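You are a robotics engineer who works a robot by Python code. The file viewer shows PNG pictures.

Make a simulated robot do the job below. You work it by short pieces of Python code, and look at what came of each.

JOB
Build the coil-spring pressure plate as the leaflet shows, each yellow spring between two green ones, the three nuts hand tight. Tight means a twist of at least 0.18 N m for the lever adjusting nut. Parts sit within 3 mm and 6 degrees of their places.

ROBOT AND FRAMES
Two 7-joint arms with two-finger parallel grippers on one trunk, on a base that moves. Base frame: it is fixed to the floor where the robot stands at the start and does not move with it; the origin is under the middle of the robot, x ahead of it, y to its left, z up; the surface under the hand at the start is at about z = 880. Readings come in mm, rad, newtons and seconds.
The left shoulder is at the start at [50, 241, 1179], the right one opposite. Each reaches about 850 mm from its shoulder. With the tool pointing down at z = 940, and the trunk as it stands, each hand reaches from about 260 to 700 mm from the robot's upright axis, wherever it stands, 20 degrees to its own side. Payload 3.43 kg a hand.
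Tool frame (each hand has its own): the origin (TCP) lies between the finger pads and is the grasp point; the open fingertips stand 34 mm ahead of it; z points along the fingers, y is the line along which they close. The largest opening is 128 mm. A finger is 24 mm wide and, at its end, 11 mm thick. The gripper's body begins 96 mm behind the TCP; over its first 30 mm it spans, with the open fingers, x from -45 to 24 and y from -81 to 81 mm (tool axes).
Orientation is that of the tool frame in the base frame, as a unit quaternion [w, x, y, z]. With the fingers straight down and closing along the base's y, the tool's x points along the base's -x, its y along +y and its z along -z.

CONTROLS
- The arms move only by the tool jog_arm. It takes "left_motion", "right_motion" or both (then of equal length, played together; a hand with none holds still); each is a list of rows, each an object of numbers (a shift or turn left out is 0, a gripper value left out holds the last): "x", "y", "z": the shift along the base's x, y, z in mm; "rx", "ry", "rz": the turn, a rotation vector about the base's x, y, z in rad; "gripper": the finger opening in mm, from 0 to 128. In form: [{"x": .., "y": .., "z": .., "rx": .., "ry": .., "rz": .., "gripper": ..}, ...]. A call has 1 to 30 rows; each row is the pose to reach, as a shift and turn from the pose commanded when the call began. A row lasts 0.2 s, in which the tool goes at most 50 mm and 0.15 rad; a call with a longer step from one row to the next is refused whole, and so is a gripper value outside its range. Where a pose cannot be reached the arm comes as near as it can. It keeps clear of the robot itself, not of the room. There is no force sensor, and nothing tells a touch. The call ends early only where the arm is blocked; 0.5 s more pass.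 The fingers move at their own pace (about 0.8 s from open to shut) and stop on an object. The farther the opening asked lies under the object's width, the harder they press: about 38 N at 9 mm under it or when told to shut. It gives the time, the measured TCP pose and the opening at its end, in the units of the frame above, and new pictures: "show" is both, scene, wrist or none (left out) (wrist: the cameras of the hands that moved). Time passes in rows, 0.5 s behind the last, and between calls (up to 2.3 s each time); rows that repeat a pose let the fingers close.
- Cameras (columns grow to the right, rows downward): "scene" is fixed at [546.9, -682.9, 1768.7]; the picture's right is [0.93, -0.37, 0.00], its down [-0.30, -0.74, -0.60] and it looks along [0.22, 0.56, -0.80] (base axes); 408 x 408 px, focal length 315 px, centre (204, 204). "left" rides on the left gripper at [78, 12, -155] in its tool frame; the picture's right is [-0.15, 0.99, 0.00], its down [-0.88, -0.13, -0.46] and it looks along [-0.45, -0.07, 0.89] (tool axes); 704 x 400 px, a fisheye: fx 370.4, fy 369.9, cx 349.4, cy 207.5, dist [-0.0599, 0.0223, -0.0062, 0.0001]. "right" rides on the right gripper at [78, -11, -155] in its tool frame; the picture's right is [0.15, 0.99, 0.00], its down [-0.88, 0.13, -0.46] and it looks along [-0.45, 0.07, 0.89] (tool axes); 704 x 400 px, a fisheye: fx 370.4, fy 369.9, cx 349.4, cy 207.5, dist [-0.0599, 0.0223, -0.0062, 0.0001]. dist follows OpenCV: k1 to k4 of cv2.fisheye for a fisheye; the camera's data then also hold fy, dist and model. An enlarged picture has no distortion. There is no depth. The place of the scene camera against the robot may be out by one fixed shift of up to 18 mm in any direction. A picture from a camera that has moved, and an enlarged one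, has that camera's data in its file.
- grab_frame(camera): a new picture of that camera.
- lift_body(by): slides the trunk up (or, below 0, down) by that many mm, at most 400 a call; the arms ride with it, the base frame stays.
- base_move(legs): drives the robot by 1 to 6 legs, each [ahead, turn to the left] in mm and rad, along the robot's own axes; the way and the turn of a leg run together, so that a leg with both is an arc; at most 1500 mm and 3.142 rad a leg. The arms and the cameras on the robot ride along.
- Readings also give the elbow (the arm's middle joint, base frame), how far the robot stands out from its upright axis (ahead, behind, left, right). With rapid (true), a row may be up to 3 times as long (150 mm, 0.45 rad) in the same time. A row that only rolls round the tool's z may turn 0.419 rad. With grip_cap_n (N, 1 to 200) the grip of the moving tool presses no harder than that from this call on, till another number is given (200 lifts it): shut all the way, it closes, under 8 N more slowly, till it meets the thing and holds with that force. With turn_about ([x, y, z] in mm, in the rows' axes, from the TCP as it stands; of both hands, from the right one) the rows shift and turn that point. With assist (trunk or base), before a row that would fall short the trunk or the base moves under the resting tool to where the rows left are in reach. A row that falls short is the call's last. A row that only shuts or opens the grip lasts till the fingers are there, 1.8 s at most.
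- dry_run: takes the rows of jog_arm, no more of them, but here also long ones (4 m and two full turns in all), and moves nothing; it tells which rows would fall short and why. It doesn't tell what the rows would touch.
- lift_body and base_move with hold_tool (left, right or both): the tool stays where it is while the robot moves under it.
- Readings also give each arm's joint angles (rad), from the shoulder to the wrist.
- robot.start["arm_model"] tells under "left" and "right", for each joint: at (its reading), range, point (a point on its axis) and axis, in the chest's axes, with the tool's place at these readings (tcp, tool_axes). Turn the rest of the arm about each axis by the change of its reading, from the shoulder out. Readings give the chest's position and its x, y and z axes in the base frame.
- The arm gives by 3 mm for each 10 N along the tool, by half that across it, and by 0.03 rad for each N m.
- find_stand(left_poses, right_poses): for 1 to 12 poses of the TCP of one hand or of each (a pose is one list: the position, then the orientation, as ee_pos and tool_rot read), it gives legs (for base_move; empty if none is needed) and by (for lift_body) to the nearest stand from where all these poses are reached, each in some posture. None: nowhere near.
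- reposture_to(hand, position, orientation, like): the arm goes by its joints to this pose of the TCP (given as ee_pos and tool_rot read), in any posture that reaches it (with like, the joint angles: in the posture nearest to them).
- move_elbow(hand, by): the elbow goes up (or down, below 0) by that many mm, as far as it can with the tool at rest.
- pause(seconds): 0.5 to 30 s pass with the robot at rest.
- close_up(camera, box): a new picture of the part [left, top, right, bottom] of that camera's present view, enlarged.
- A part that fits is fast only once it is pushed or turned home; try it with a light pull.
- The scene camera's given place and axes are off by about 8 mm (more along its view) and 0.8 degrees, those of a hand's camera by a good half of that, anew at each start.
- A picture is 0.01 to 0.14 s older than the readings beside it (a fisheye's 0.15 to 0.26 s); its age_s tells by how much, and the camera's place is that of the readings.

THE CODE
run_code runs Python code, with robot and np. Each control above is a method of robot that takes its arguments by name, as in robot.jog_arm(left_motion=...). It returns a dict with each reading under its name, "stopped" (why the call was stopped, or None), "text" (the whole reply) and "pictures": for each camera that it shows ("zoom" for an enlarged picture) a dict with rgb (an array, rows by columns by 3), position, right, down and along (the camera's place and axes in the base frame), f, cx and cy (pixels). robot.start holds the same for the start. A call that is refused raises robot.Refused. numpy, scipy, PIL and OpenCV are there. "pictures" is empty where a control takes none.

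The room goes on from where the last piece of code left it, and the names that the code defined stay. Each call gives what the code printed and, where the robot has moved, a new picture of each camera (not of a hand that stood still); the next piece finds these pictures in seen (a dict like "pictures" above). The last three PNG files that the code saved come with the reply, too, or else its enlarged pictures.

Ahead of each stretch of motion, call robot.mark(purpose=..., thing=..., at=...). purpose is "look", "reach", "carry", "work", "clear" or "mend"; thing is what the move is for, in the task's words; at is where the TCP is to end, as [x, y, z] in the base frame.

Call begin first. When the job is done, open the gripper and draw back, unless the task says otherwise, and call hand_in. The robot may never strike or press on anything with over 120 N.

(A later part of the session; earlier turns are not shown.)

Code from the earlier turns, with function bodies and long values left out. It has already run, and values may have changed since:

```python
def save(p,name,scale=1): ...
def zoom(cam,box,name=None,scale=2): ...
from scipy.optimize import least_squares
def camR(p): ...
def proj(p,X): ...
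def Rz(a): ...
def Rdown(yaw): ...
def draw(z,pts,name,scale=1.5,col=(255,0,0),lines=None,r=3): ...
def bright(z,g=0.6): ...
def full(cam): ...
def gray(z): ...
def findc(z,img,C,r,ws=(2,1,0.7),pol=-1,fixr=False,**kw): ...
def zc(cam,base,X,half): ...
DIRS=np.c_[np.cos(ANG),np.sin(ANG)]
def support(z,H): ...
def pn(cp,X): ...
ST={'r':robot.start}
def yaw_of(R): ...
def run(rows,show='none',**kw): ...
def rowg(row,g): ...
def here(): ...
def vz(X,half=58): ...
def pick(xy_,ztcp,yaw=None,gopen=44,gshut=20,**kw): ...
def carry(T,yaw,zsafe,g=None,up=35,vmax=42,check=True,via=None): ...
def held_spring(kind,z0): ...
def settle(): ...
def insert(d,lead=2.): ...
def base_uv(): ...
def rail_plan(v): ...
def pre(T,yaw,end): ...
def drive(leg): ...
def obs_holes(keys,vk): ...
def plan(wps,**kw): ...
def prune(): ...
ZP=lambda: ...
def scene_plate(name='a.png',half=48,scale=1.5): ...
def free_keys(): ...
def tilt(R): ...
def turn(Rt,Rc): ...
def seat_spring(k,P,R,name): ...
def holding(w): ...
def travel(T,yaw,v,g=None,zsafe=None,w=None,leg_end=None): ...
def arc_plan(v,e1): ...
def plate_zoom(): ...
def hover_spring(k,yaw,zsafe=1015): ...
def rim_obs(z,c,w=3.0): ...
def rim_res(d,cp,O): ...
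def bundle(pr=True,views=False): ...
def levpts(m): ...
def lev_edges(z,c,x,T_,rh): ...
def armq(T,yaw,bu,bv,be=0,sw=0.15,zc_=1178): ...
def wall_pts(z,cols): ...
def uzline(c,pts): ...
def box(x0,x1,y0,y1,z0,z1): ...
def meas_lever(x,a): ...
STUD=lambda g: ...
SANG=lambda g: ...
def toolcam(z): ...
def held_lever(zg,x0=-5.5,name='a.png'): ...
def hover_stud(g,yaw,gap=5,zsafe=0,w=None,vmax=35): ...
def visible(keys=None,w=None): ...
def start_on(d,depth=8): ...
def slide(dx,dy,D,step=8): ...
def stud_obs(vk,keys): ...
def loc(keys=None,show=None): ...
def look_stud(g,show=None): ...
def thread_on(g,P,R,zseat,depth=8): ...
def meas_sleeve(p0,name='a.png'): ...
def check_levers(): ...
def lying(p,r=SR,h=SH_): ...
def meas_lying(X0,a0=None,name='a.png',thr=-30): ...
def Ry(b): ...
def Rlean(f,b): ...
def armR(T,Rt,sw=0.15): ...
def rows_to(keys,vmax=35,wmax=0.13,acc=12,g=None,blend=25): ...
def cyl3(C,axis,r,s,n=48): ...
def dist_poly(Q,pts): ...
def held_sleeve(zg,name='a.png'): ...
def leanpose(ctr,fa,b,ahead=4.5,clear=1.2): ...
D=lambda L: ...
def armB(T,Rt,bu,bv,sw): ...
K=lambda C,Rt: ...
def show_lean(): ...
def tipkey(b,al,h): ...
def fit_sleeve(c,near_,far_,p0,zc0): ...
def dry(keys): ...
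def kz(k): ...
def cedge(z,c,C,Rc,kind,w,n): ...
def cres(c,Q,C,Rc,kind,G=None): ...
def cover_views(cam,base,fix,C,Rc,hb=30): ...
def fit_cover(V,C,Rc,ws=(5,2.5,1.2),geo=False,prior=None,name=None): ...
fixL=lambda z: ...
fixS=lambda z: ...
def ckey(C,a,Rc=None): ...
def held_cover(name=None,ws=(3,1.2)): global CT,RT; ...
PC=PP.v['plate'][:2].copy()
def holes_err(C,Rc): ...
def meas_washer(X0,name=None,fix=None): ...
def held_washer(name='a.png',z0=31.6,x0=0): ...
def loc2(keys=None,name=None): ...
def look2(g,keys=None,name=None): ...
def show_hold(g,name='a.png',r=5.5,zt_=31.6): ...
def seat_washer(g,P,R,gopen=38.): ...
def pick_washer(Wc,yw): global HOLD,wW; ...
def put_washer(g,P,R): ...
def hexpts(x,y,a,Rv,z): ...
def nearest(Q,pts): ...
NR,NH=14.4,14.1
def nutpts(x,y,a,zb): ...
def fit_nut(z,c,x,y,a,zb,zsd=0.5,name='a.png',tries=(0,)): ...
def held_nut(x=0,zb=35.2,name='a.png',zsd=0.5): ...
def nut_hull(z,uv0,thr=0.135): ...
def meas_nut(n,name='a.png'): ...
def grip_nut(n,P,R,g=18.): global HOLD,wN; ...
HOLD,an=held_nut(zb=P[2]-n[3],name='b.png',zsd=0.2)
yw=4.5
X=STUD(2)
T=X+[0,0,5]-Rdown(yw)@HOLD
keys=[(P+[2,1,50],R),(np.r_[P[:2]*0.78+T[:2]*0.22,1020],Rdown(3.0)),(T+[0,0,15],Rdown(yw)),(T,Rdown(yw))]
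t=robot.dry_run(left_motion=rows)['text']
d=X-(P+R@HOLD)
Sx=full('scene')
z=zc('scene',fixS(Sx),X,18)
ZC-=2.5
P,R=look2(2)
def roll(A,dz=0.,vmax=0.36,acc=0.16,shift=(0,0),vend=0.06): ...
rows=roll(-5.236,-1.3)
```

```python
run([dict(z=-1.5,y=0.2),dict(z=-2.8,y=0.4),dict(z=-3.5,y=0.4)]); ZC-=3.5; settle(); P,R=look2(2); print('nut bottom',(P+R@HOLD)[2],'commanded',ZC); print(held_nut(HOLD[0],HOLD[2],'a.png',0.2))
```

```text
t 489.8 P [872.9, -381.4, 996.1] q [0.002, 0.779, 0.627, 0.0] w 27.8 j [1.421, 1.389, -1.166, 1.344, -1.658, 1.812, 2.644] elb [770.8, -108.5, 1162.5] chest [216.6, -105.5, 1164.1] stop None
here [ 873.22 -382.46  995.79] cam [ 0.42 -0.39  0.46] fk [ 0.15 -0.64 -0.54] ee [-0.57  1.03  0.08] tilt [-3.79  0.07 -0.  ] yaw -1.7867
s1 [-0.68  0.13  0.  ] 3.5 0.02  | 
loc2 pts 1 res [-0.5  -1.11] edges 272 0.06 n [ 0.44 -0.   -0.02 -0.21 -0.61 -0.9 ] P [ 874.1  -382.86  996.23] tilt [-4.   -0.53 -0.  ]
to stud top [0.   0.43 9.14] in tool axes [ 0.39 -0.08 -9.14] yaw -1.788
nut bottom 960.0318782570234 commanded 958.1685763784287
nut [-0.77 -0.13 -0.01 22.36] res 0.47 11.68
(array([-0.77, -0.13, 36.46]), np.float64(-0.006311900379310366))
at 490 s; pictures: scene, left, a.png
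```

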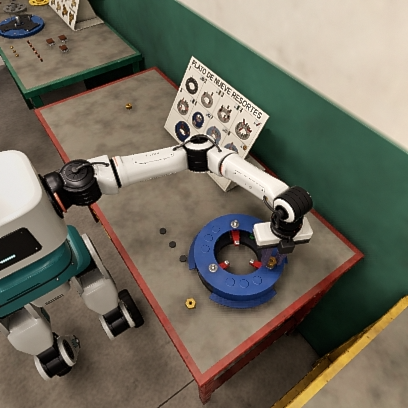

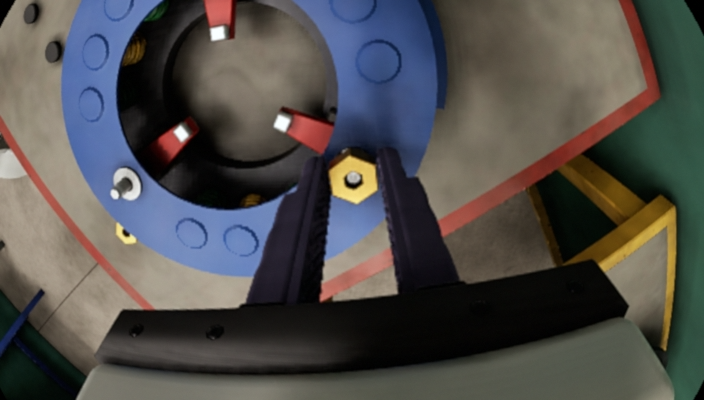

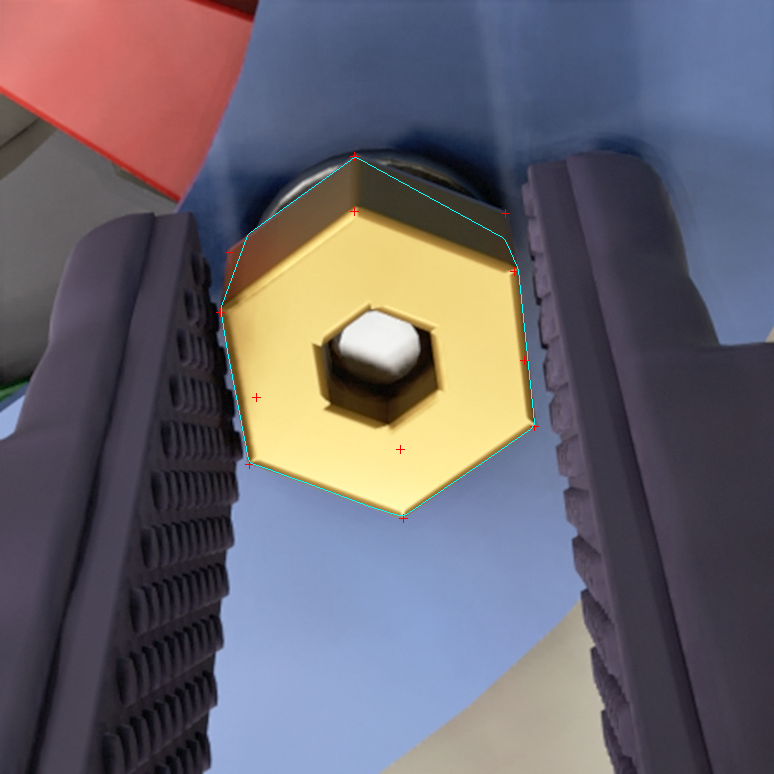

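```python
run([dict(z=-1.5,y=0.1),dict(z=-3.5,y=0.2),dict(z=-5.,y=0.2)]); ZC-=5; settle(); P,R=look2(2); print('nut bottom',(P+R@HOLD)[2],'commanded',ZC); print(held_nut(HOLD[0],HOLD[2],'a.png',0.2))
Sx=full('scene'); z=zc('scene',fixS(Sx),X,18); save(bright(z,0.7),'b.png',2)
```

```text
t 490.9 P [871.3, -384.0, 994.4] q [0.003, 0.779, 0.627, 0.001] w 27.8 j [1.415, 1.391, -1.168, 1.344, -1.656, 1.805, 2.644] elb [770.8, -108.5, 1162.5] chest [216.3, -105.4, 1164.2] stop None
here [ 872.67 -383.52  994.09] cam [0.76 0.18 0.25] fk [ 0.66  0.13 -0.63] ee [-1.42 -0.31  0.38] tilt [-5.16 -0.44 -0.  ] yaw -1.7838
s1 [-1.12 -1.02  0.  ] 3.49 0.02  | 
loc2 pts 1 res [-1.29 -1.77] edges 271 0.05 n [ 0.56  0.33  0.32 -0.21 -1.1  -1.56] P [ 874.04 -383.    994.65] tilt [-5.37 -1.53 -0.01]
to stud top [ 0.02  0.63 10.72] in tool axes [  0.57  -0.08 -10.72] yaw -1.785
nut bottom 958.4506542457972 commanded 953.1685763784287
nut [-0.77 -0.12 -0.01 22.37] res 0.49 9.25
(array([-0.77, -0.12, 36.47]), np.float64(-0.0067165025283453875))
at 491 s; pictures: scene, a.png, b.png
```

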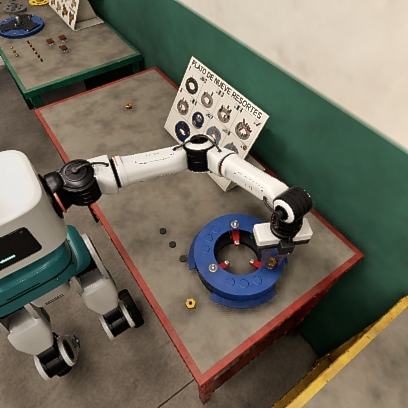

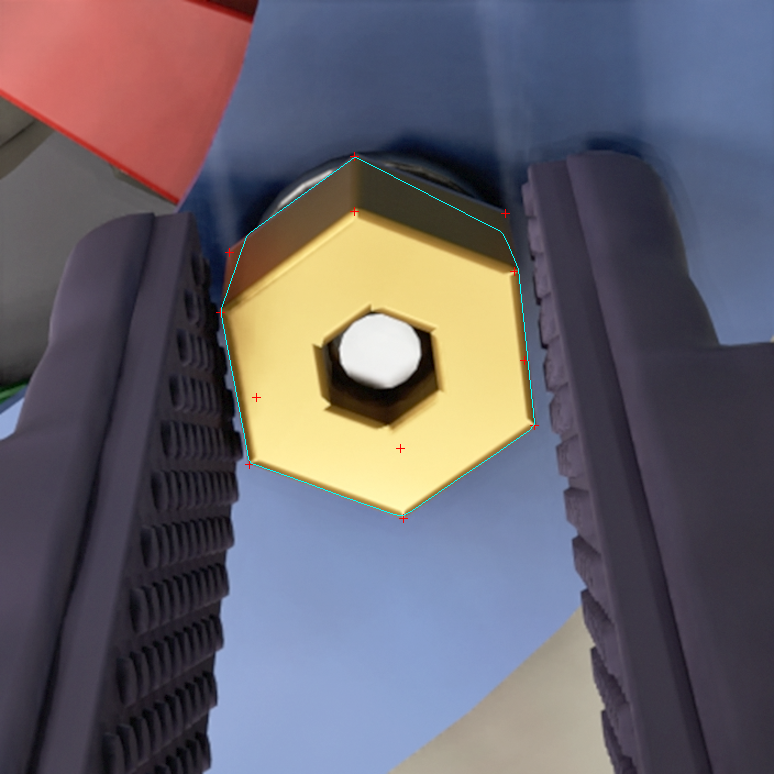

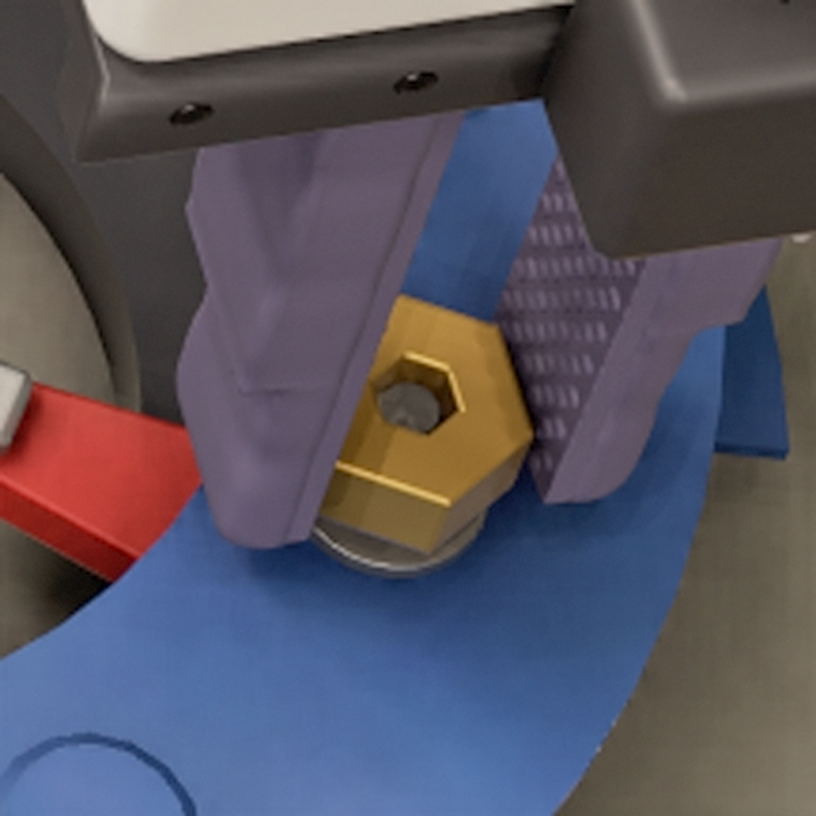

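```python
def screw_rows(A,dz,off,**kw):
    rows=roll(A,dz,**kw)
    for r_ in rows:
        s=off-Rz(r_['rz'])@off; r_['x']=float(s[0]); r_['y']=float(s[1])
    return rows
off=R@np.array([HOLD[0],0,0]); off[2]=0
robot.mark(purpose='work',thing='lever adjusting nut',at=[float(a) for a in P-[0,0,1.5]])
try: run(screw_rows(-5.236,0,off))
except robot.Refused as e: print('refused',e); run(roll(-5.236))
ST['yaw']=yw-5.236
settle(); P,R=look2(2); print('nut bottom',(P+R@HOLD)[2],'commanded',ZC); print(held_nut(HOLD[0],HOLD[2],'a.png',0.2))
```

```text
t 495.3 P [871.4, -382.4, 992.8] q [0.001, 0.36, 0.933, -0.001] w 27.8 j [1.438, 1.393, -1.204, 1.346, -1.648, 1.792, -2.588] elb [770.0, -103.7, 1161.8] chest [214.9, -104.9, 1165.2] stop None
here [ 872.39 -383.08  992.75] cam [ 1.46 -0.58  0.41] fk [-0.3  -0.14 -0.42] ee [-1.16  0.72  0.02] tilt [-5.2 -3.4  0. ] yaw -0.7367

loc2 pts 0 res [] edges 181 0.05 n [-0.2   0.71 -0.01 -0.1  -0.24 -0.01] P [ 873.68 -382.96  993.16] tilt [-5.3  -3.63  0.  ]
to stud top [-0.29  0.4  12.2 ] in tool axes [  0.41   0.08 -12.21] yaw -0.737
nut bottom 956.963624504246 commanded 953.1685763784287
nut [-0.8  -0.1  -0.01 22.15] res 0.55 4.95
(array([-0.79, -0.1 , 36.25]), np.float64(-0.011565394652984845))
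at 496 s; pictures: scene, left, a.png
```

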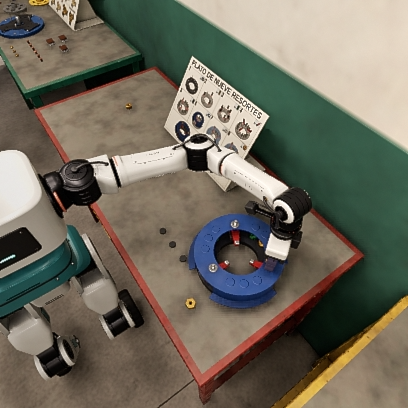

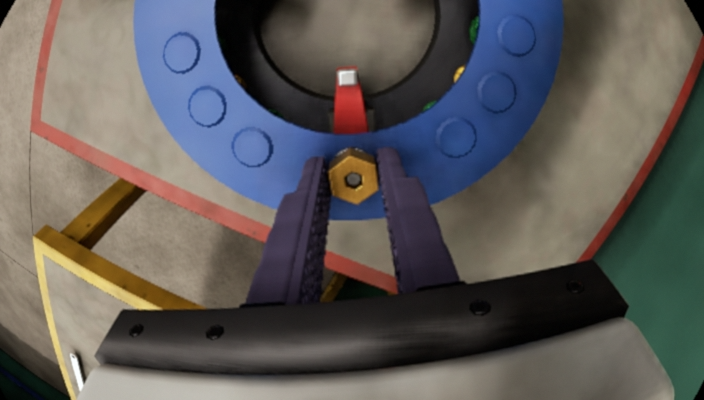

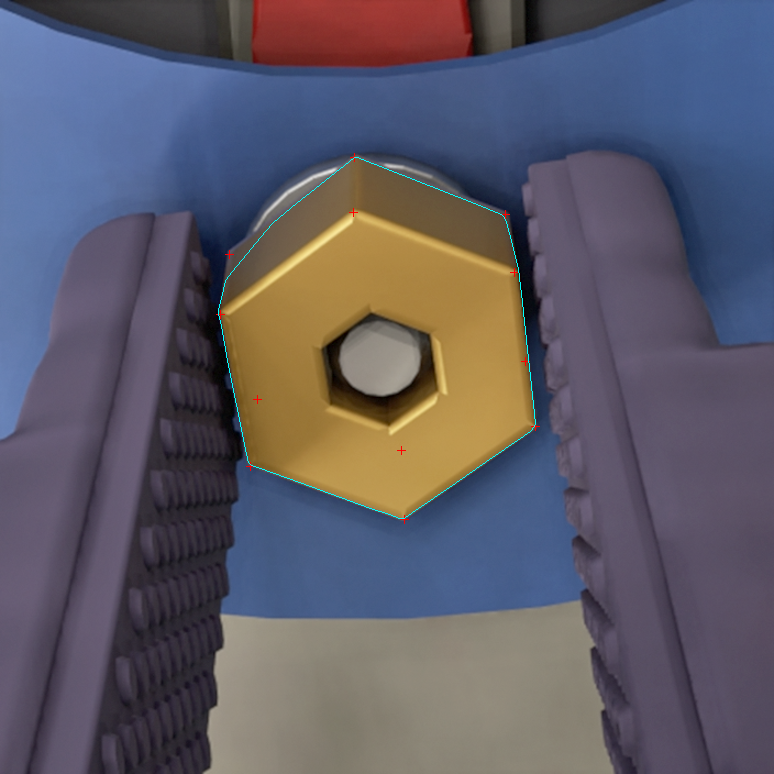

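```python
def nut_state(g,name='a.png',a0=0.):
    """nut on stud g: its axis in the tool, its bottom height, its turn against the fingers"""
    P,R=loc2([]); X=STUD(g); St=R.T@(X-P)
    z=zoom('left',[295,125,415,245]); c=toolcam(z)
    C,rr,e,Q=findc(c,np.log(gray(z)+6),St,3.48,ws=(2.0,1.2,0.8),pol=0,fixr=True)
    H=nut_hull(z,proj(c,St)[0]); m=support(z,H); cp=(np.array(c['position']),camR(c),c['f']/z['f']); sel=DIRS[:,1]>-0.15
    f=lambda p:(((pn(cp,hexpts(C[0],C[1]+p[2],p[0],NR+p[3],p[1]))@DIRS.T).max(0)-m)/0.0008)[sel]
    o=min([least_squares(lambda p:np.r_[f(p),p[3]/0.02],[a,St[2]-1,0,0],loss='soft_l1',x_scale=[0.05,1,1,1]) for a in (a0,a0-0.35,a0+0.35)],key=lambda o:o.cost)
    an=(o.x[0]+np.pi/6)%(np.pi/3)-np.pi/6; proud=o.x[1]-C[2]; zb=X[2]-proud-NH
    print('stud in tool',np.round(C,2),'(pred',np.round(St,2),'e',round(e,2),') stud proud of nut',round(proud,2),'nut bottom',round(zb,2),'turn',round(an,3),'dy',round(o.x[2],2),'res',round(np.median(np.abs(o.fun)),2),'tips',round(P[2]-34,1),'w',ST['r']['left_width'])
    draw(bright(z,0.7),np.r_[Q,proj(c,hexpts(C[0],C[1]+o.x[2],o.x[0],NR,o.x[1]))],name,1.1,r=2)
    return dict(P=P,R=R,C=C,zb=zb,an=an)
s=nut_state(2,'b.png')
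def wind_back(A=5.236,dz=0.):
    run([dict(gripper=38.)]+roll(A,dz,vmax=0.41,acc=0.2)); ST['yaw']+=A; settle()
robot.mark(purpose='work',thing='lever adjusting nut',at=[float(a) for a in s['P']])
wind_back(dz=1.0); s=nut_state(2)
```

```text
here [ 872.39 -383.08  992.75] cam [ 1.46 -0.58  0.41] fk [-0.3  -0.14 -0.42] ee [-1.16  0.72  0.02] tilt [-5.2 -3.4  0. ] yaw -0.7367

loc2 pts 0 res [] edges 181 0.04 n [-0.2   0.71 -0.02 -0.14 -0.23 -0.01] P [ 873.68 -382.96  993.16] tilt [-5.34 -3.62  0.  ]
stud in tool [-0.42 -0.06 23.99] (pred [-0.22  0.08 23.99] e 0.05 ) stud proud of nut -2.49 nut bottom 957.56 turn -0.007 dy 0.01 res 0.21 tips 959.2 w 27.8
t 499.8 P [873.1, -382.9, 990.5] q [-0.002, 0.777, 0.629, 0.001] w 38.1 j [1.396, 1.391, -1.162, 1.349, -1.656, 1.798, 2.653] elb [769.2, -107.5, 1161.3] chest [215.2, -104.8, 1166.1] stop None
here [ 872.86 -381.83  990.91] cam [ 0.62 -0.16  0.96] fk [-0.81  0.85 -0.61] ee [ 0.19 -0.7  -0.35] tilt [-0.44 -1.09 -0.  ] yaw -1.7844

loc2 pts 0 res [] edges 261 0.06 n [-0.14 -0.43 -0.51  0.62  0.4   0.07] P [ 873.28 -382.33  991.33] tilt [ 0.18 -0.7   0.  ]
stud in tool [-1.21  0.82 22.16] (pred [-0.69  0.85 22.16] e 0.08 ) stud proud of nut -2.38 nut bottom 957.44 turn -0.005 dy -0.02 res 0.27 tips 957.3 w 38.1
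at 500 s; pictures: scene, left, b.png, a.png
```

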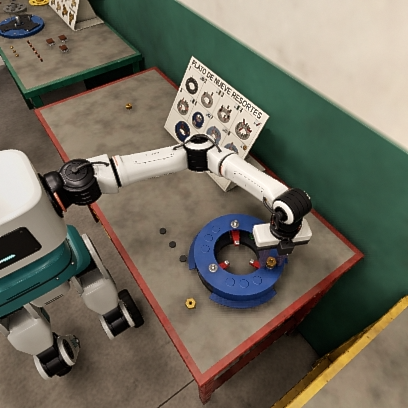

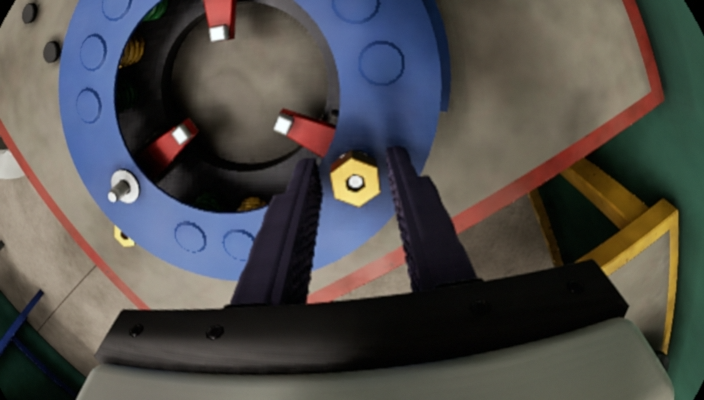

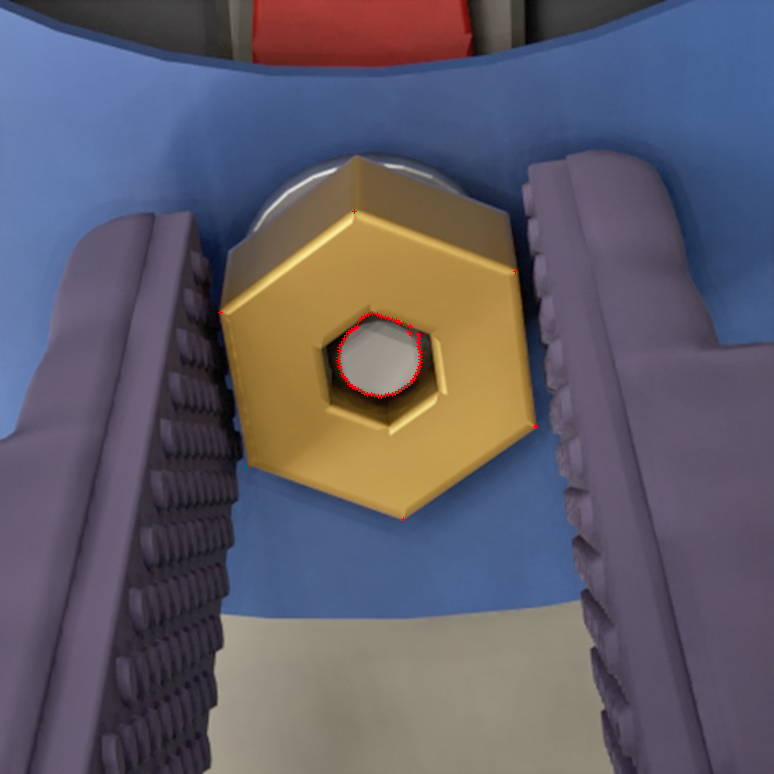

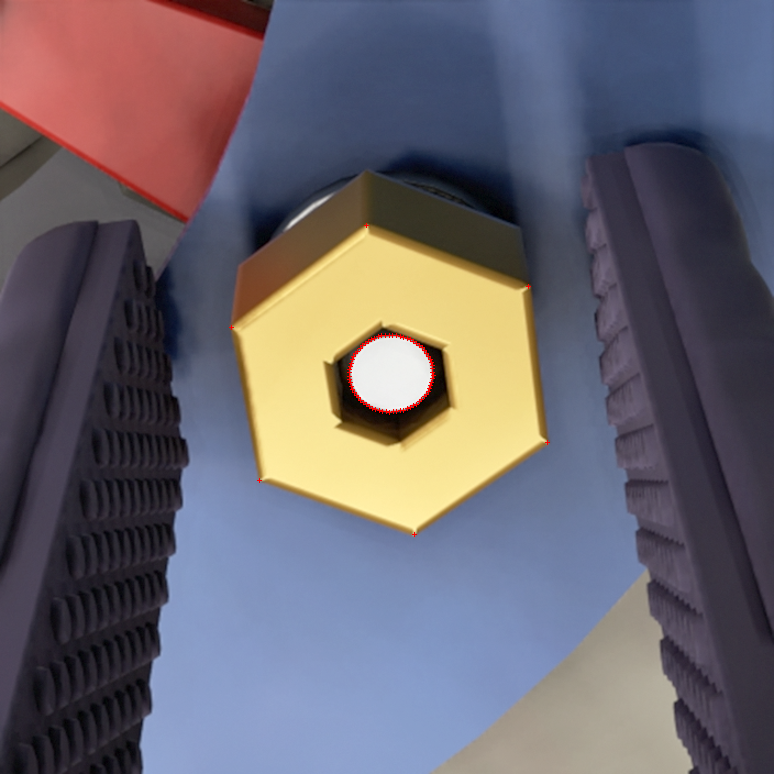

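```python
def stroke(g,s,A=5.236,grip=22.,pitch=1.5,vend=0.06,vmax=0.38):
    P,R=s['P'],s['R']; d=R@np.array([s['C'][0]+0.25,s['C'][1],0]); d[2]=s['zb']+35.0-P[2]
    row=dict(x=float(d[0]),y=float(d[1]),z=float(d[2]))
    rows=[dict(x=row['x'],y=row['y'],z=row['z']+r_.get('z',0),rz=r_['rz']) for r_ in roll(-A,-pitch*A/2/np.pi,vmax=vmax,vend=vend)]
    run([row,rowg(row,grip)]+rows); ST['yaw']-=A; settle(); return nut_state(g,'b.png')
for i in range(2):
    robot.mark(purpose='work',thing='lever adjusting nut',at=[float(a) for a in s['P']-[0,0,1.3]])
    s=stroke(2,s)
    if abs(s['an'])>0.06 or s['zb']<953.6: break
    wind_back(); s=nut_state(2)
```

```text
t 504.7 P [873.0, -382.6, 990.1] q [-0.002, 0.36, 0.933, -0.001] w 27.9 j [1.461, 1.393, -1.239, 1.34, -1.637, 1.785, -2.592] elb [774.3, -108.2, 1166.2] chest [214.4, -105.1, 1166.1] stop None
here [ 872.9  -383.24  990.59] cam [ 1.58 -0.52  0.32] fk [-1.51 -0.16  0.1 ] ee [-0.08  0.68 -0.43] tilt [-1.32  0.63  0.  ] yaw -0.739

loc2 pts 0 res [] edges 181 0.05 n [-0.53  0.48  0.03 -0.38  0.63 -0.  ] P [ 873.86 -383.34  990.93] tilt [-1.7   1.26  0.  ]
stud in tool [-0.17 -0.09 21.77] (pred [ 0.02  0.25 21.77] e 0.05 ) stud proud of nut -1.33 nut bottom 956.4 turn -0.006 dy 0.01 res 0.24 tips 956.9 w 27.9
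t 509.3 P [873.2, -383.5, 990.4] q [0.002, 0.778, 0.629, 0.001] w 38.3 j [1.426, 1.393, -1.196, 1.346, -1.651, 1.791, 2.651] elb [771.8, -108.3, 1162.8] chest [214.5, -104.8, 1166.4] stop None
here [ 873.07 -383.05  991.01] cam [ 1.   -0.61  0.38] fk [-0.97  0.79  0.26] ee [-0.03 -0.18 -0.64] tilt [-2.56 -2.35 -0.  ] yaw -1.7831

loc2 pts 0 res [] edges 264 0.05 n [ 0.53  0.76  0.46 -0.64 -0.05 -0.11] P [ 874.61 -383.    991.9 ] tilt [-3.2 -2.4 -0. ]
stud in tool [-0.7  -0.59 22.73] (pred [-0.25 -0.64 22.73] e 0.09 ) stud proud of nut -1.14 nut bottom 956.21 turn -0.001 dy -0.02 res 0.15 tips 957.9 w 38.3
t 514.3 P [872.0, -383.6, 988.0] q [0.001, 0.359, 0.933, 0.001] w 28.2 j [1.398, 1.391, -1.166, 1.349, -1.656, 1.789, -2.585] elb [773.5, -106.6, 1163.9] chest [214.6, -104.8, 1166.1] stop None
here [ 872.56 -383.71  988.93] cam [ 1.5  -0.61  0.93] fk [-0.76  0.46 -0.06] ee [-0.74  0.14 -0.87] tilt [-3.58 -3.44  0.  ] yaw -0.7349

loc2 pts 0 res [] edges 180 0.05 n [ 0.03  0.79 -0.35  0.4  -0.93 -0.01] P [ 874.25 -383.46  989.53] tilt [-3.18 -4.37 -0.  ]
stud in tool [ 0.23 -0.04 20.36] (pred [ 0.49  0.02 20.36] e 0.04 ) stud proud of nut 0.05 nut bottom 955.02 turn -0.007 dy -0.02 res 0.28 tips 955.5 w 28.2
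t 518.8 P [872.4, -381.9, 987.9] q [0.001, 0.778, 0.628, -0.001] w 38.2 j [1.381, 1.395, -1.148, 1.351, -1.655, 1.791, 2.649] elb [772.2, -106.3, 1158.6] chest [214.5, -104.8, 1166.1] stop None
here [ 872.27 -382.46  988.86] cam [ 0.79 -0.8   0.37] fk [-0.87  0.06  0.42] ee [ 0.08  0.73 -0.79] tilt [-4.65  0.63 -0.  ] yaw -1.7838

loc2 pts 0 res [] edges 260 0.06 n [ 0.5   0.59 -0.01 -0.38 -0.57 -0.09] P [ 873.65 -382.73  989.23] tilt [-5.03  0.06 -0.  ]
stud in tool [-0.8   0.38 20.06] (pred [-0.27  0.4  20.06] e 0.08 ) stud proud of nut 0.16 nut bottom 954.91 turn -0.002 dy -0.03 res 0.27 tips 955.2 w 38.2
at 519 s; pictures: scene, b.png, a.png
```

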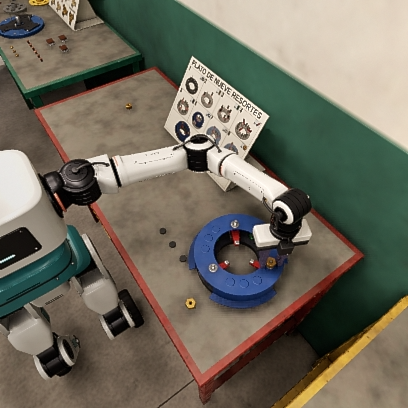

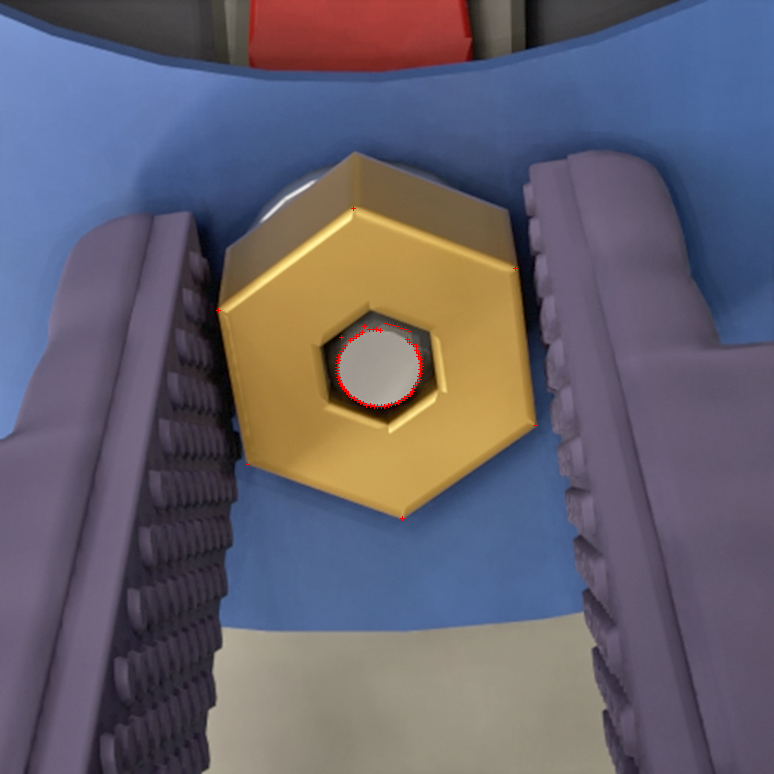

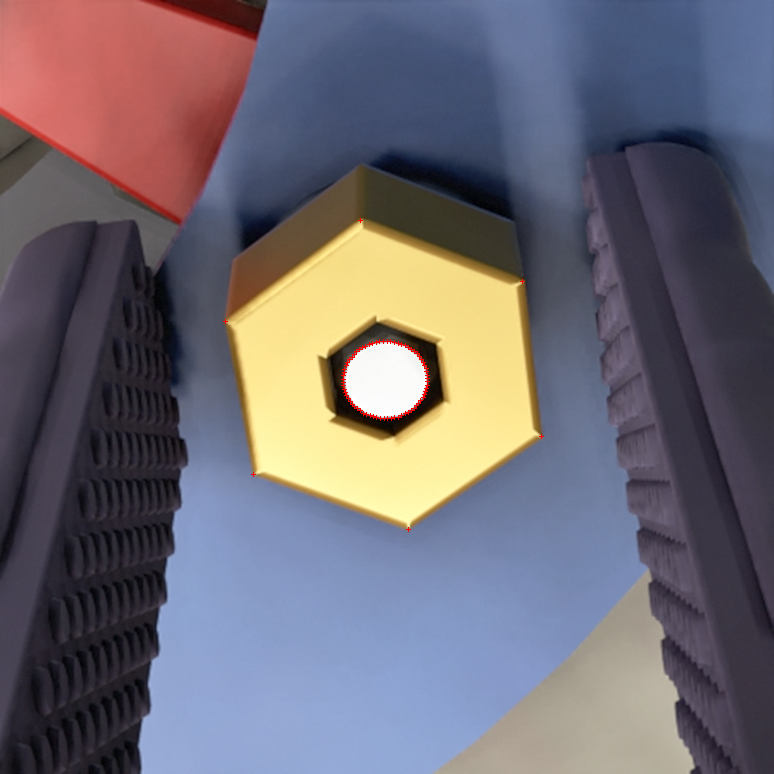

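```python
robot.mark(purpose='work',thing='lever adjusting nut',at=[float(a) for a in s['P']-[0,0,1.3]])
s=stroke(2,s)
if abs(s['an'])<0.06 and ST['r']['left_width']>27.3:
    wind_back(); s=nut_state(2)
Sx=full('scene'); z=zc('scene',fixS(Sx),X-[0,0,10],18); save(bright(z,0.7),'c.png',2)
```

```text
t 523.8 P [872.3, -383.6, 987.5] q [0.0, 0.361, 0.933, 0.0] w 28.3 j [1.459, 1.391, -1.241, 1.342, -1.642, 1.782, -2.59] elb [773.1, -107.9, 1163.5] chest [215.1, -105.6, 1165.6] stop None
here [ 873.05 -384.28  988.27] cam [ 1.74 -0.52  0.06] fk [-0.81 -0.2   0.64] ee [-0.93  0.72 -0.7 ] tilt [-1.53 -1.32  0.  ] yaw -0.739

loc2 pts 0 res [] edges 181 0.05 n [-0.64  0.98  0.7   1.14 -0.93 -0.01] P [ 874.29 -383.64  989.  ] tilt [-0.39 -2.24 -0.  ]
stud in tool [ 0.3  -0.02 19.83] (pred [ 0.58  0.1  19.83] e 0.04 ) stud proud of nut 1.26 nut bottom 953.81 turn -0.007 dy -0.04 res 0.25 tips 955.0 w 28.3
t 528.5 P [872.2, -383.8, 987.0] q [0.0, 0.778, 0.628, 0.002] w 38.3 j [1.433, 1.391, -1.213, 1.346, -1.649, 1.782, 2.651] elb [772.3, -106.9, 1164.8] chest [215.1, -103.8, 1165.4] stop None
here [ 872.66 -383.31  987.45] cam [ 0.97 -0.47  0.34] fk [-0.46  0.69  0.05] ee [-0.52 -0.22 -0.39] tilt [ 1.93 -1.12  0.  ] yaw -1.7824

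loc2 pts 0 res [] edges 262 0.05 n [ 0.27  0.07  0.56 -1.78 -1.09 -0.01] P [ 874.08 -383.99  988.46] tilt [ 0.15 -2.22  0.  ]
stud in tool [ 0.33 -0.23 19.29] (pred [ 0.76 -0.31 19.29] e 0.07 ) stud proud of nut 1.34 nut bottom 953.73 turn 0.001 dy -0.03 res 0.13 tips 954.5 w 38.3
at 529 s; pictures: scene, b.png, a.png, c.png
```

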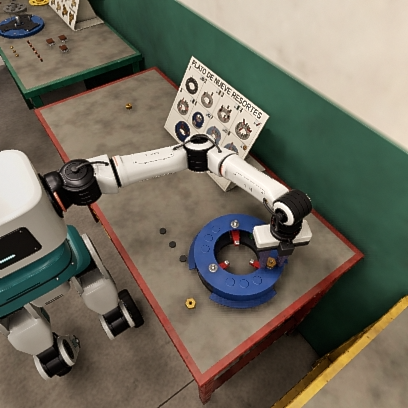

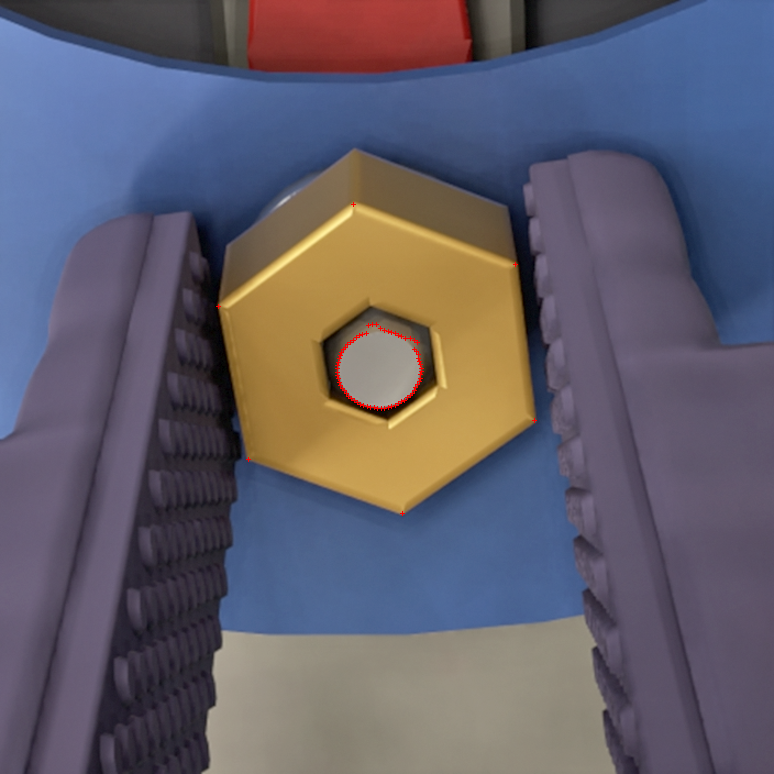

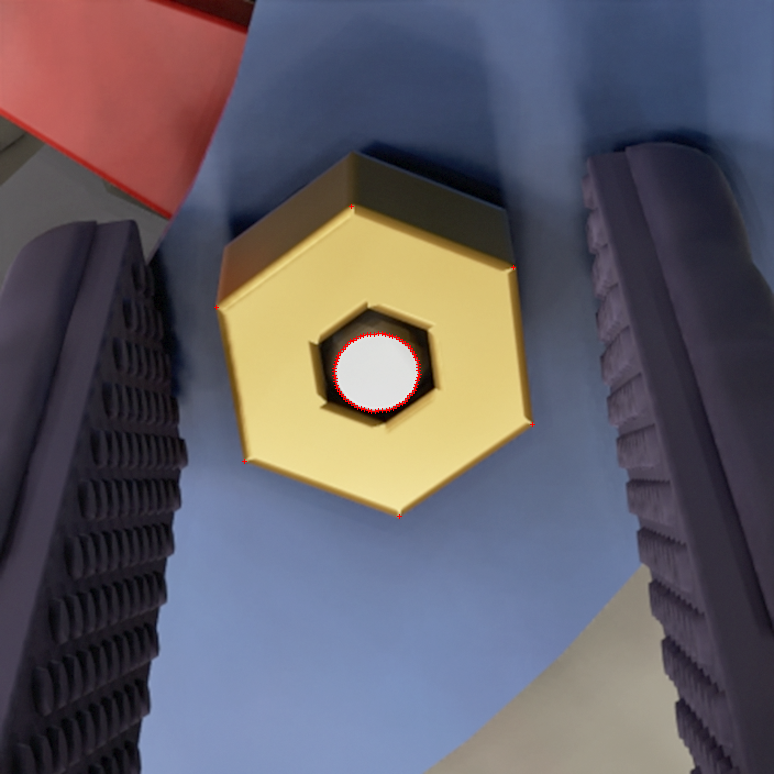

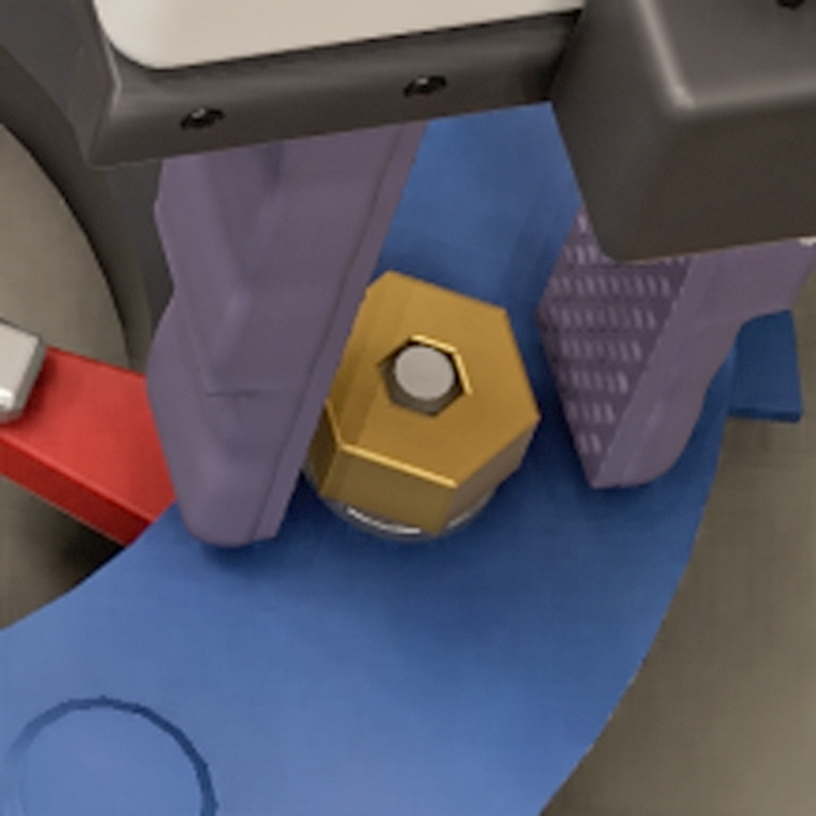

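```python
def turn_more(g,A,vmax=0.2,dz=None):
    run(roll(-A,-1.5*A/2/np.pi if dz is None else dz,vmax=vmax,acc=0.12)); ST['yaw']-=A; settle(); return nut_state(g,'a.png')
robot.mark(purpose='work',thing='lever adjusting nut',at=[float(a) for a in s['P']-[0,0,1]])
s=stroke(2,s,A=3.6,vmax=0.3); done=3.6
while abs(s['an'])<0.05 and done<5.1:
    s=turn_more(2,0.8); done+=0.8
print(done)
```

```text
t 532.7 P [872.3, -383.8, 985.6] q [-0.001, -0.434, 0.901, 0.002] w 27.9 j [1.391, 1.389, -1.168, 1.342, -1.653, 1.785, -0.955] elb [774.2, -105.8, 1161.0] chest [214.4, -105.3, 1166.9] stop None
here [ 872.87 -383.77  986.68] cam [1.81 0.61 0.75] fk [-1.22 -0.41  0.26] ee [-0.59 -0.21 -1.02] tilt [ 2.61 -0.47 -0.  ] yaw 0.8969

loc2 pts 0 res [] edges 267 0.05 n [-0.59 -0.15  0.05  1.27  0.36  0.13] P [ 874.03 -383.1   987.54] tilt [ 3.88 -0.11 -0.  ]
stud in tool [ 0.3  -0.01 18.37] (pred [ 0.15 -0.05 18.37] e 0.02 ) stud proud of nut 2.01 nut bottom 953.06 turn -0.007 dy -0.07 res 0.23 tips 953.5 w 27.9
t 534.4 P [872.1, -383.9, 985.4] q [0.002, -0.053, 0.999, 0.001] w 27.9 j [1.375, 1.391, -1.15, 1.351, -1.66, 1.785, -1.742] elb [774.2, -105.8, 1161.0] chest [214.4, -105.6, 1166.9] stop None
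here [ 872.53 -383.75  986.68] cam [1.88 0.69 1.12] fk [-1.31 -0.44  0.09] ee [-0.57 -0.25 -1.22] tilt [ 1.71 -5.64 -0.  ] yaw 0.1058

loc2 pts 0 res [] edges 222 0.05 n [-0.37 -0.17 -0.49 -0.21 -0.61  0.04] P [ 874.13 -383.26  987.37] tilt [ 1.49 -6.25 -0.  ]
stud in tool [ 0.12 -0.05 18.2 ] (pred [ 0.26  0.08 18.2 ] e 0.02 ) stud proud of nut 2.17 nut bottom 952.9 turn -0.013 dy -0.02 res 0.43 tips 953.4 w 27.9
t 536.3 P [872.3, -382.3, 985.6] q [0.0, 0.341, 0.94, 0.0] w 25.1 j [1.388, 1.396, -1.175, 1.353, -1.649, 1.775, -2.543] elb [769.4, -106.1, 1162.8] chest [215.3, -105.6, 1168.6] stop None
here [ 872.14 -383.02  986.69] cam [ 0.6  -0.46  1.49] fk [-0.59 -0.3  -0.47] ee [-0.01  0.75 -1.02] tilt [-2.06  0.15  0.  ] yaw -0.6975

loc2 pts 0 res [] edges 180 0.05 n [ 0.27  0.77 -1.05 -0.23 -1.39 -0.01] P [ 873.24 -382.74  987.22] tilt [-2.29 -1.24  0.  ]
stud in tool [-1.03 -0.06 18.05] (pred [-0.81  0.16 18.05] e 0.03 ) stud proud of nut 2.42 nut bottom 952.65 turn 0.442 dy 0.05 res 0.67 tips 953.2 w 25.0
5.2
at 537 s; pictures: scene, left, b.png, a.png
```

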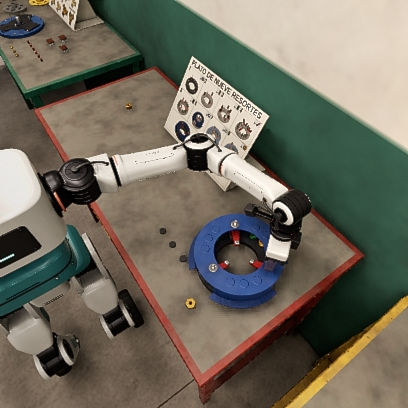

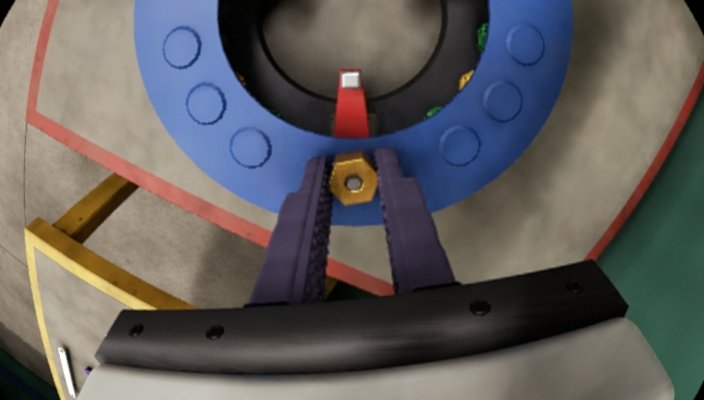

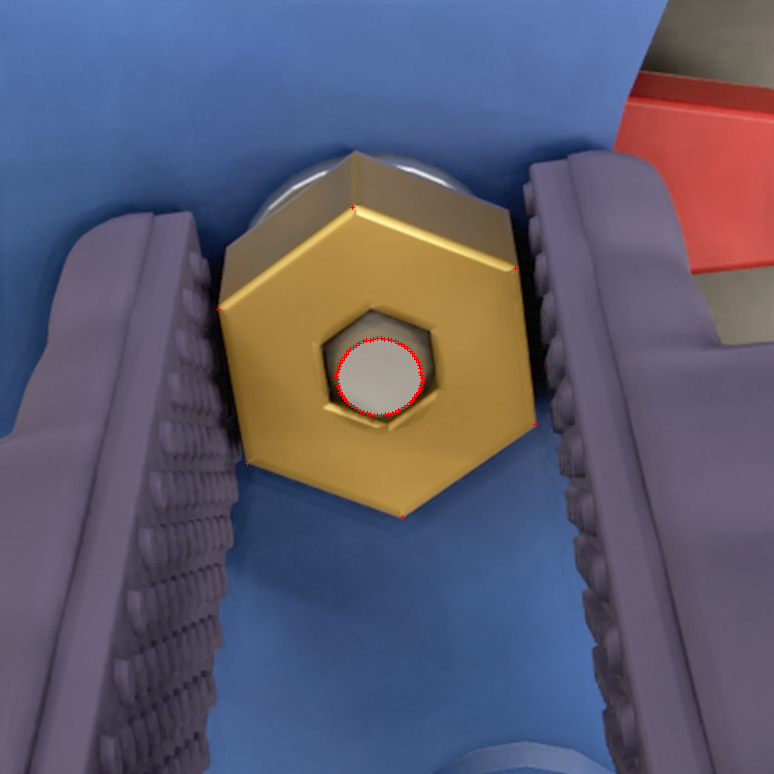

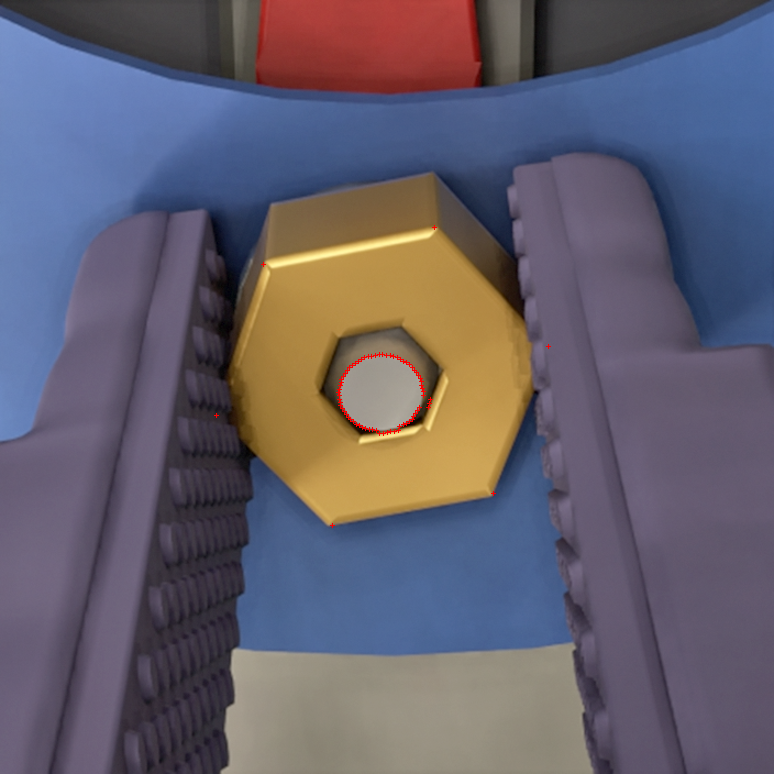

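```python
def nut_world(s): return (yaw_of(s['R'])-s['an'])%(np.pi/3)
a_0=nut_world(s); w_0=ST['r']['left_width']; y_0=yaw_of(s['R'])
robot.mark(purpose='work',thing='lever adjusting nut',at=[float(a) for a in s['P']])
run([dict(gripper=17.),dict(rz=-0.04),dict(rz=-0.09),dict(rz=-0.14)]); ST['yaw']-=0.14; settle(); s=nut_state(2,a0=0.35)
print('nut angle',a_0,nut_world(s),'hand turned',yaw_of(s['R'])-y_0,'width',w_0,ST['r']['left_width'])
```

```text
t 538.1 P [872.4, -382.4, 985.6] q [-0.002, 0.399, 0.917, 0.002] w 24.7 j [1.388, 1.389, -1.171, 1.344, -1.651, 1.782, -2.674] elb [772.5, -106.8, 1160.9] chest [215.1, -105.4, 1168.5] stop None
here [ 872.53 -383.17  986.59] cam [ 1.02 -0.06  0.64] fk [-0.72 -0.76  0.29] ee [-0.3   0.82 -0.93] tilt [2.25 2.05 0.  ] yaw -0.8267

loc2 pts 0 res [] edges 181 0.05 n [-0.48  0.42 -0.08  0.01 -1.51 -0.01] P [ 873.31 -382.8   987.22] tilt [2.25 0.54 0.  ]
stud in tool [-1.01 -0.04 18.05] (pred [-0.77  0.22 18.05] e 0.03 ) stud proud of nut 2.4 nut bottom 952.67 turn 0.454 dy 0.05 res 0.76 tips 953.2 w 24.6
nut angle 0.9545214537788143 0.8136729712641975 hand turned -0.12913933064852445 width 25.0 24.6
at 539 s; pictures: scene, left, a.png
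```

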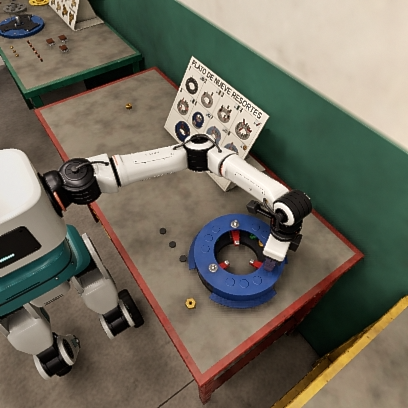

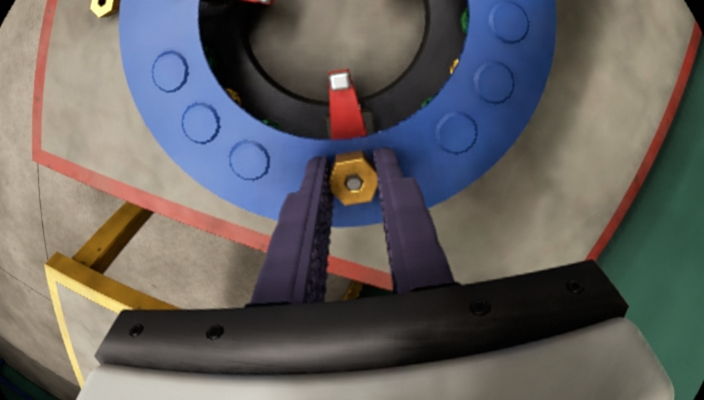

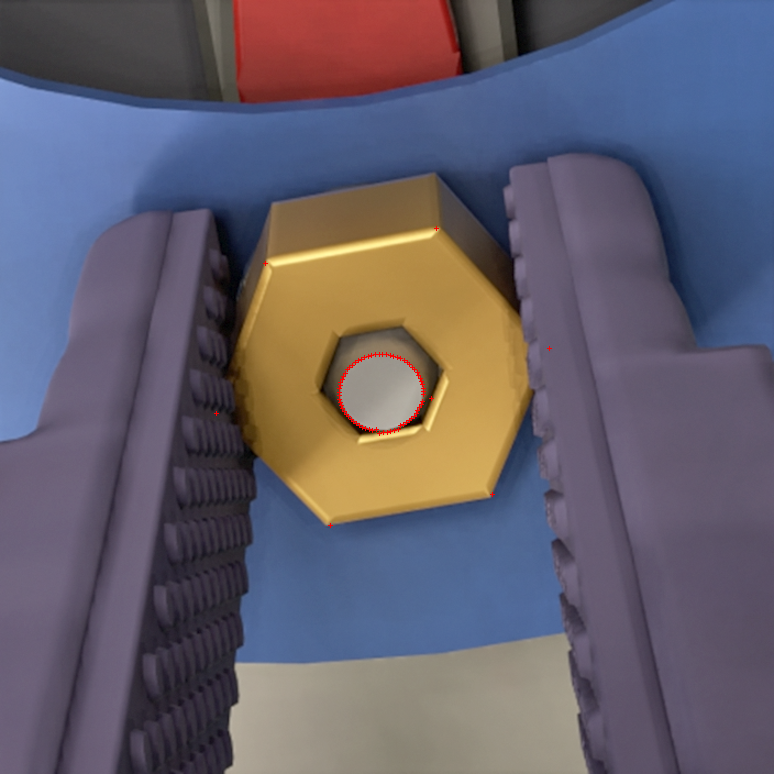

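```python
a_0=nut_world(s); w_0=ST['r']['left_width']; y_0=yaw_of(s['R'])
run([dict(rz=-0.04),dict(rz=-0.10),dict(rz=-0.17),dict(rz=-0.22)]); ST['yaw']-=0.22; settle(); s=nut_state(2,a0=0.35)
print('nut angle',a_0,nut_world(s),'hand turned',yaw_of(s['R'])-y_0,'width',w_0,ST['r']['left_width'])
```

```text
t 539.6 P [872.6, -382.2, 985.5] q [-0.002, 0.497, 0.868, 0.002] w 24.6 j [1.382, 1.391, -1.166, 1.346, -1.651, 1.78, -2.894] elb [772.5, -106.8, 1160.9] chest [215.1, -105.7, 1168.6] stop None
here [ 871.88 -383.14  986.57] cam [-0.18 -0.38  1.23] fk [-0.38 -0.65 -0.23] ee [ 0.56  1.03 -1.  ] tilt [ 1.7   1.43 -0.  ] yaw -1.0453

loc2 pts 0 res [] edges 187 0.05 n [ 1.39  0.94 -0.73 -1.02 -1.7  -0.04] P [ 873.36 -382.74  987.19] tilt [ 0.68 -0.26  0.  ]
stud in tool [-0.96 -0.07 18.03] (pred [-0.7   0.31 18.03] e 0.03 ) stud proud of nut 2.32 nut bottom 952.75 turn 0.453 dy 0.04 res 0.81 tips 953.2 w 24.6
nut angle 0.8136729712641975 0.5964506736723969 hand turned -0.2187029802340701 width 24.6 24.6
at 540 s; pictures: scene, left, a.png
```

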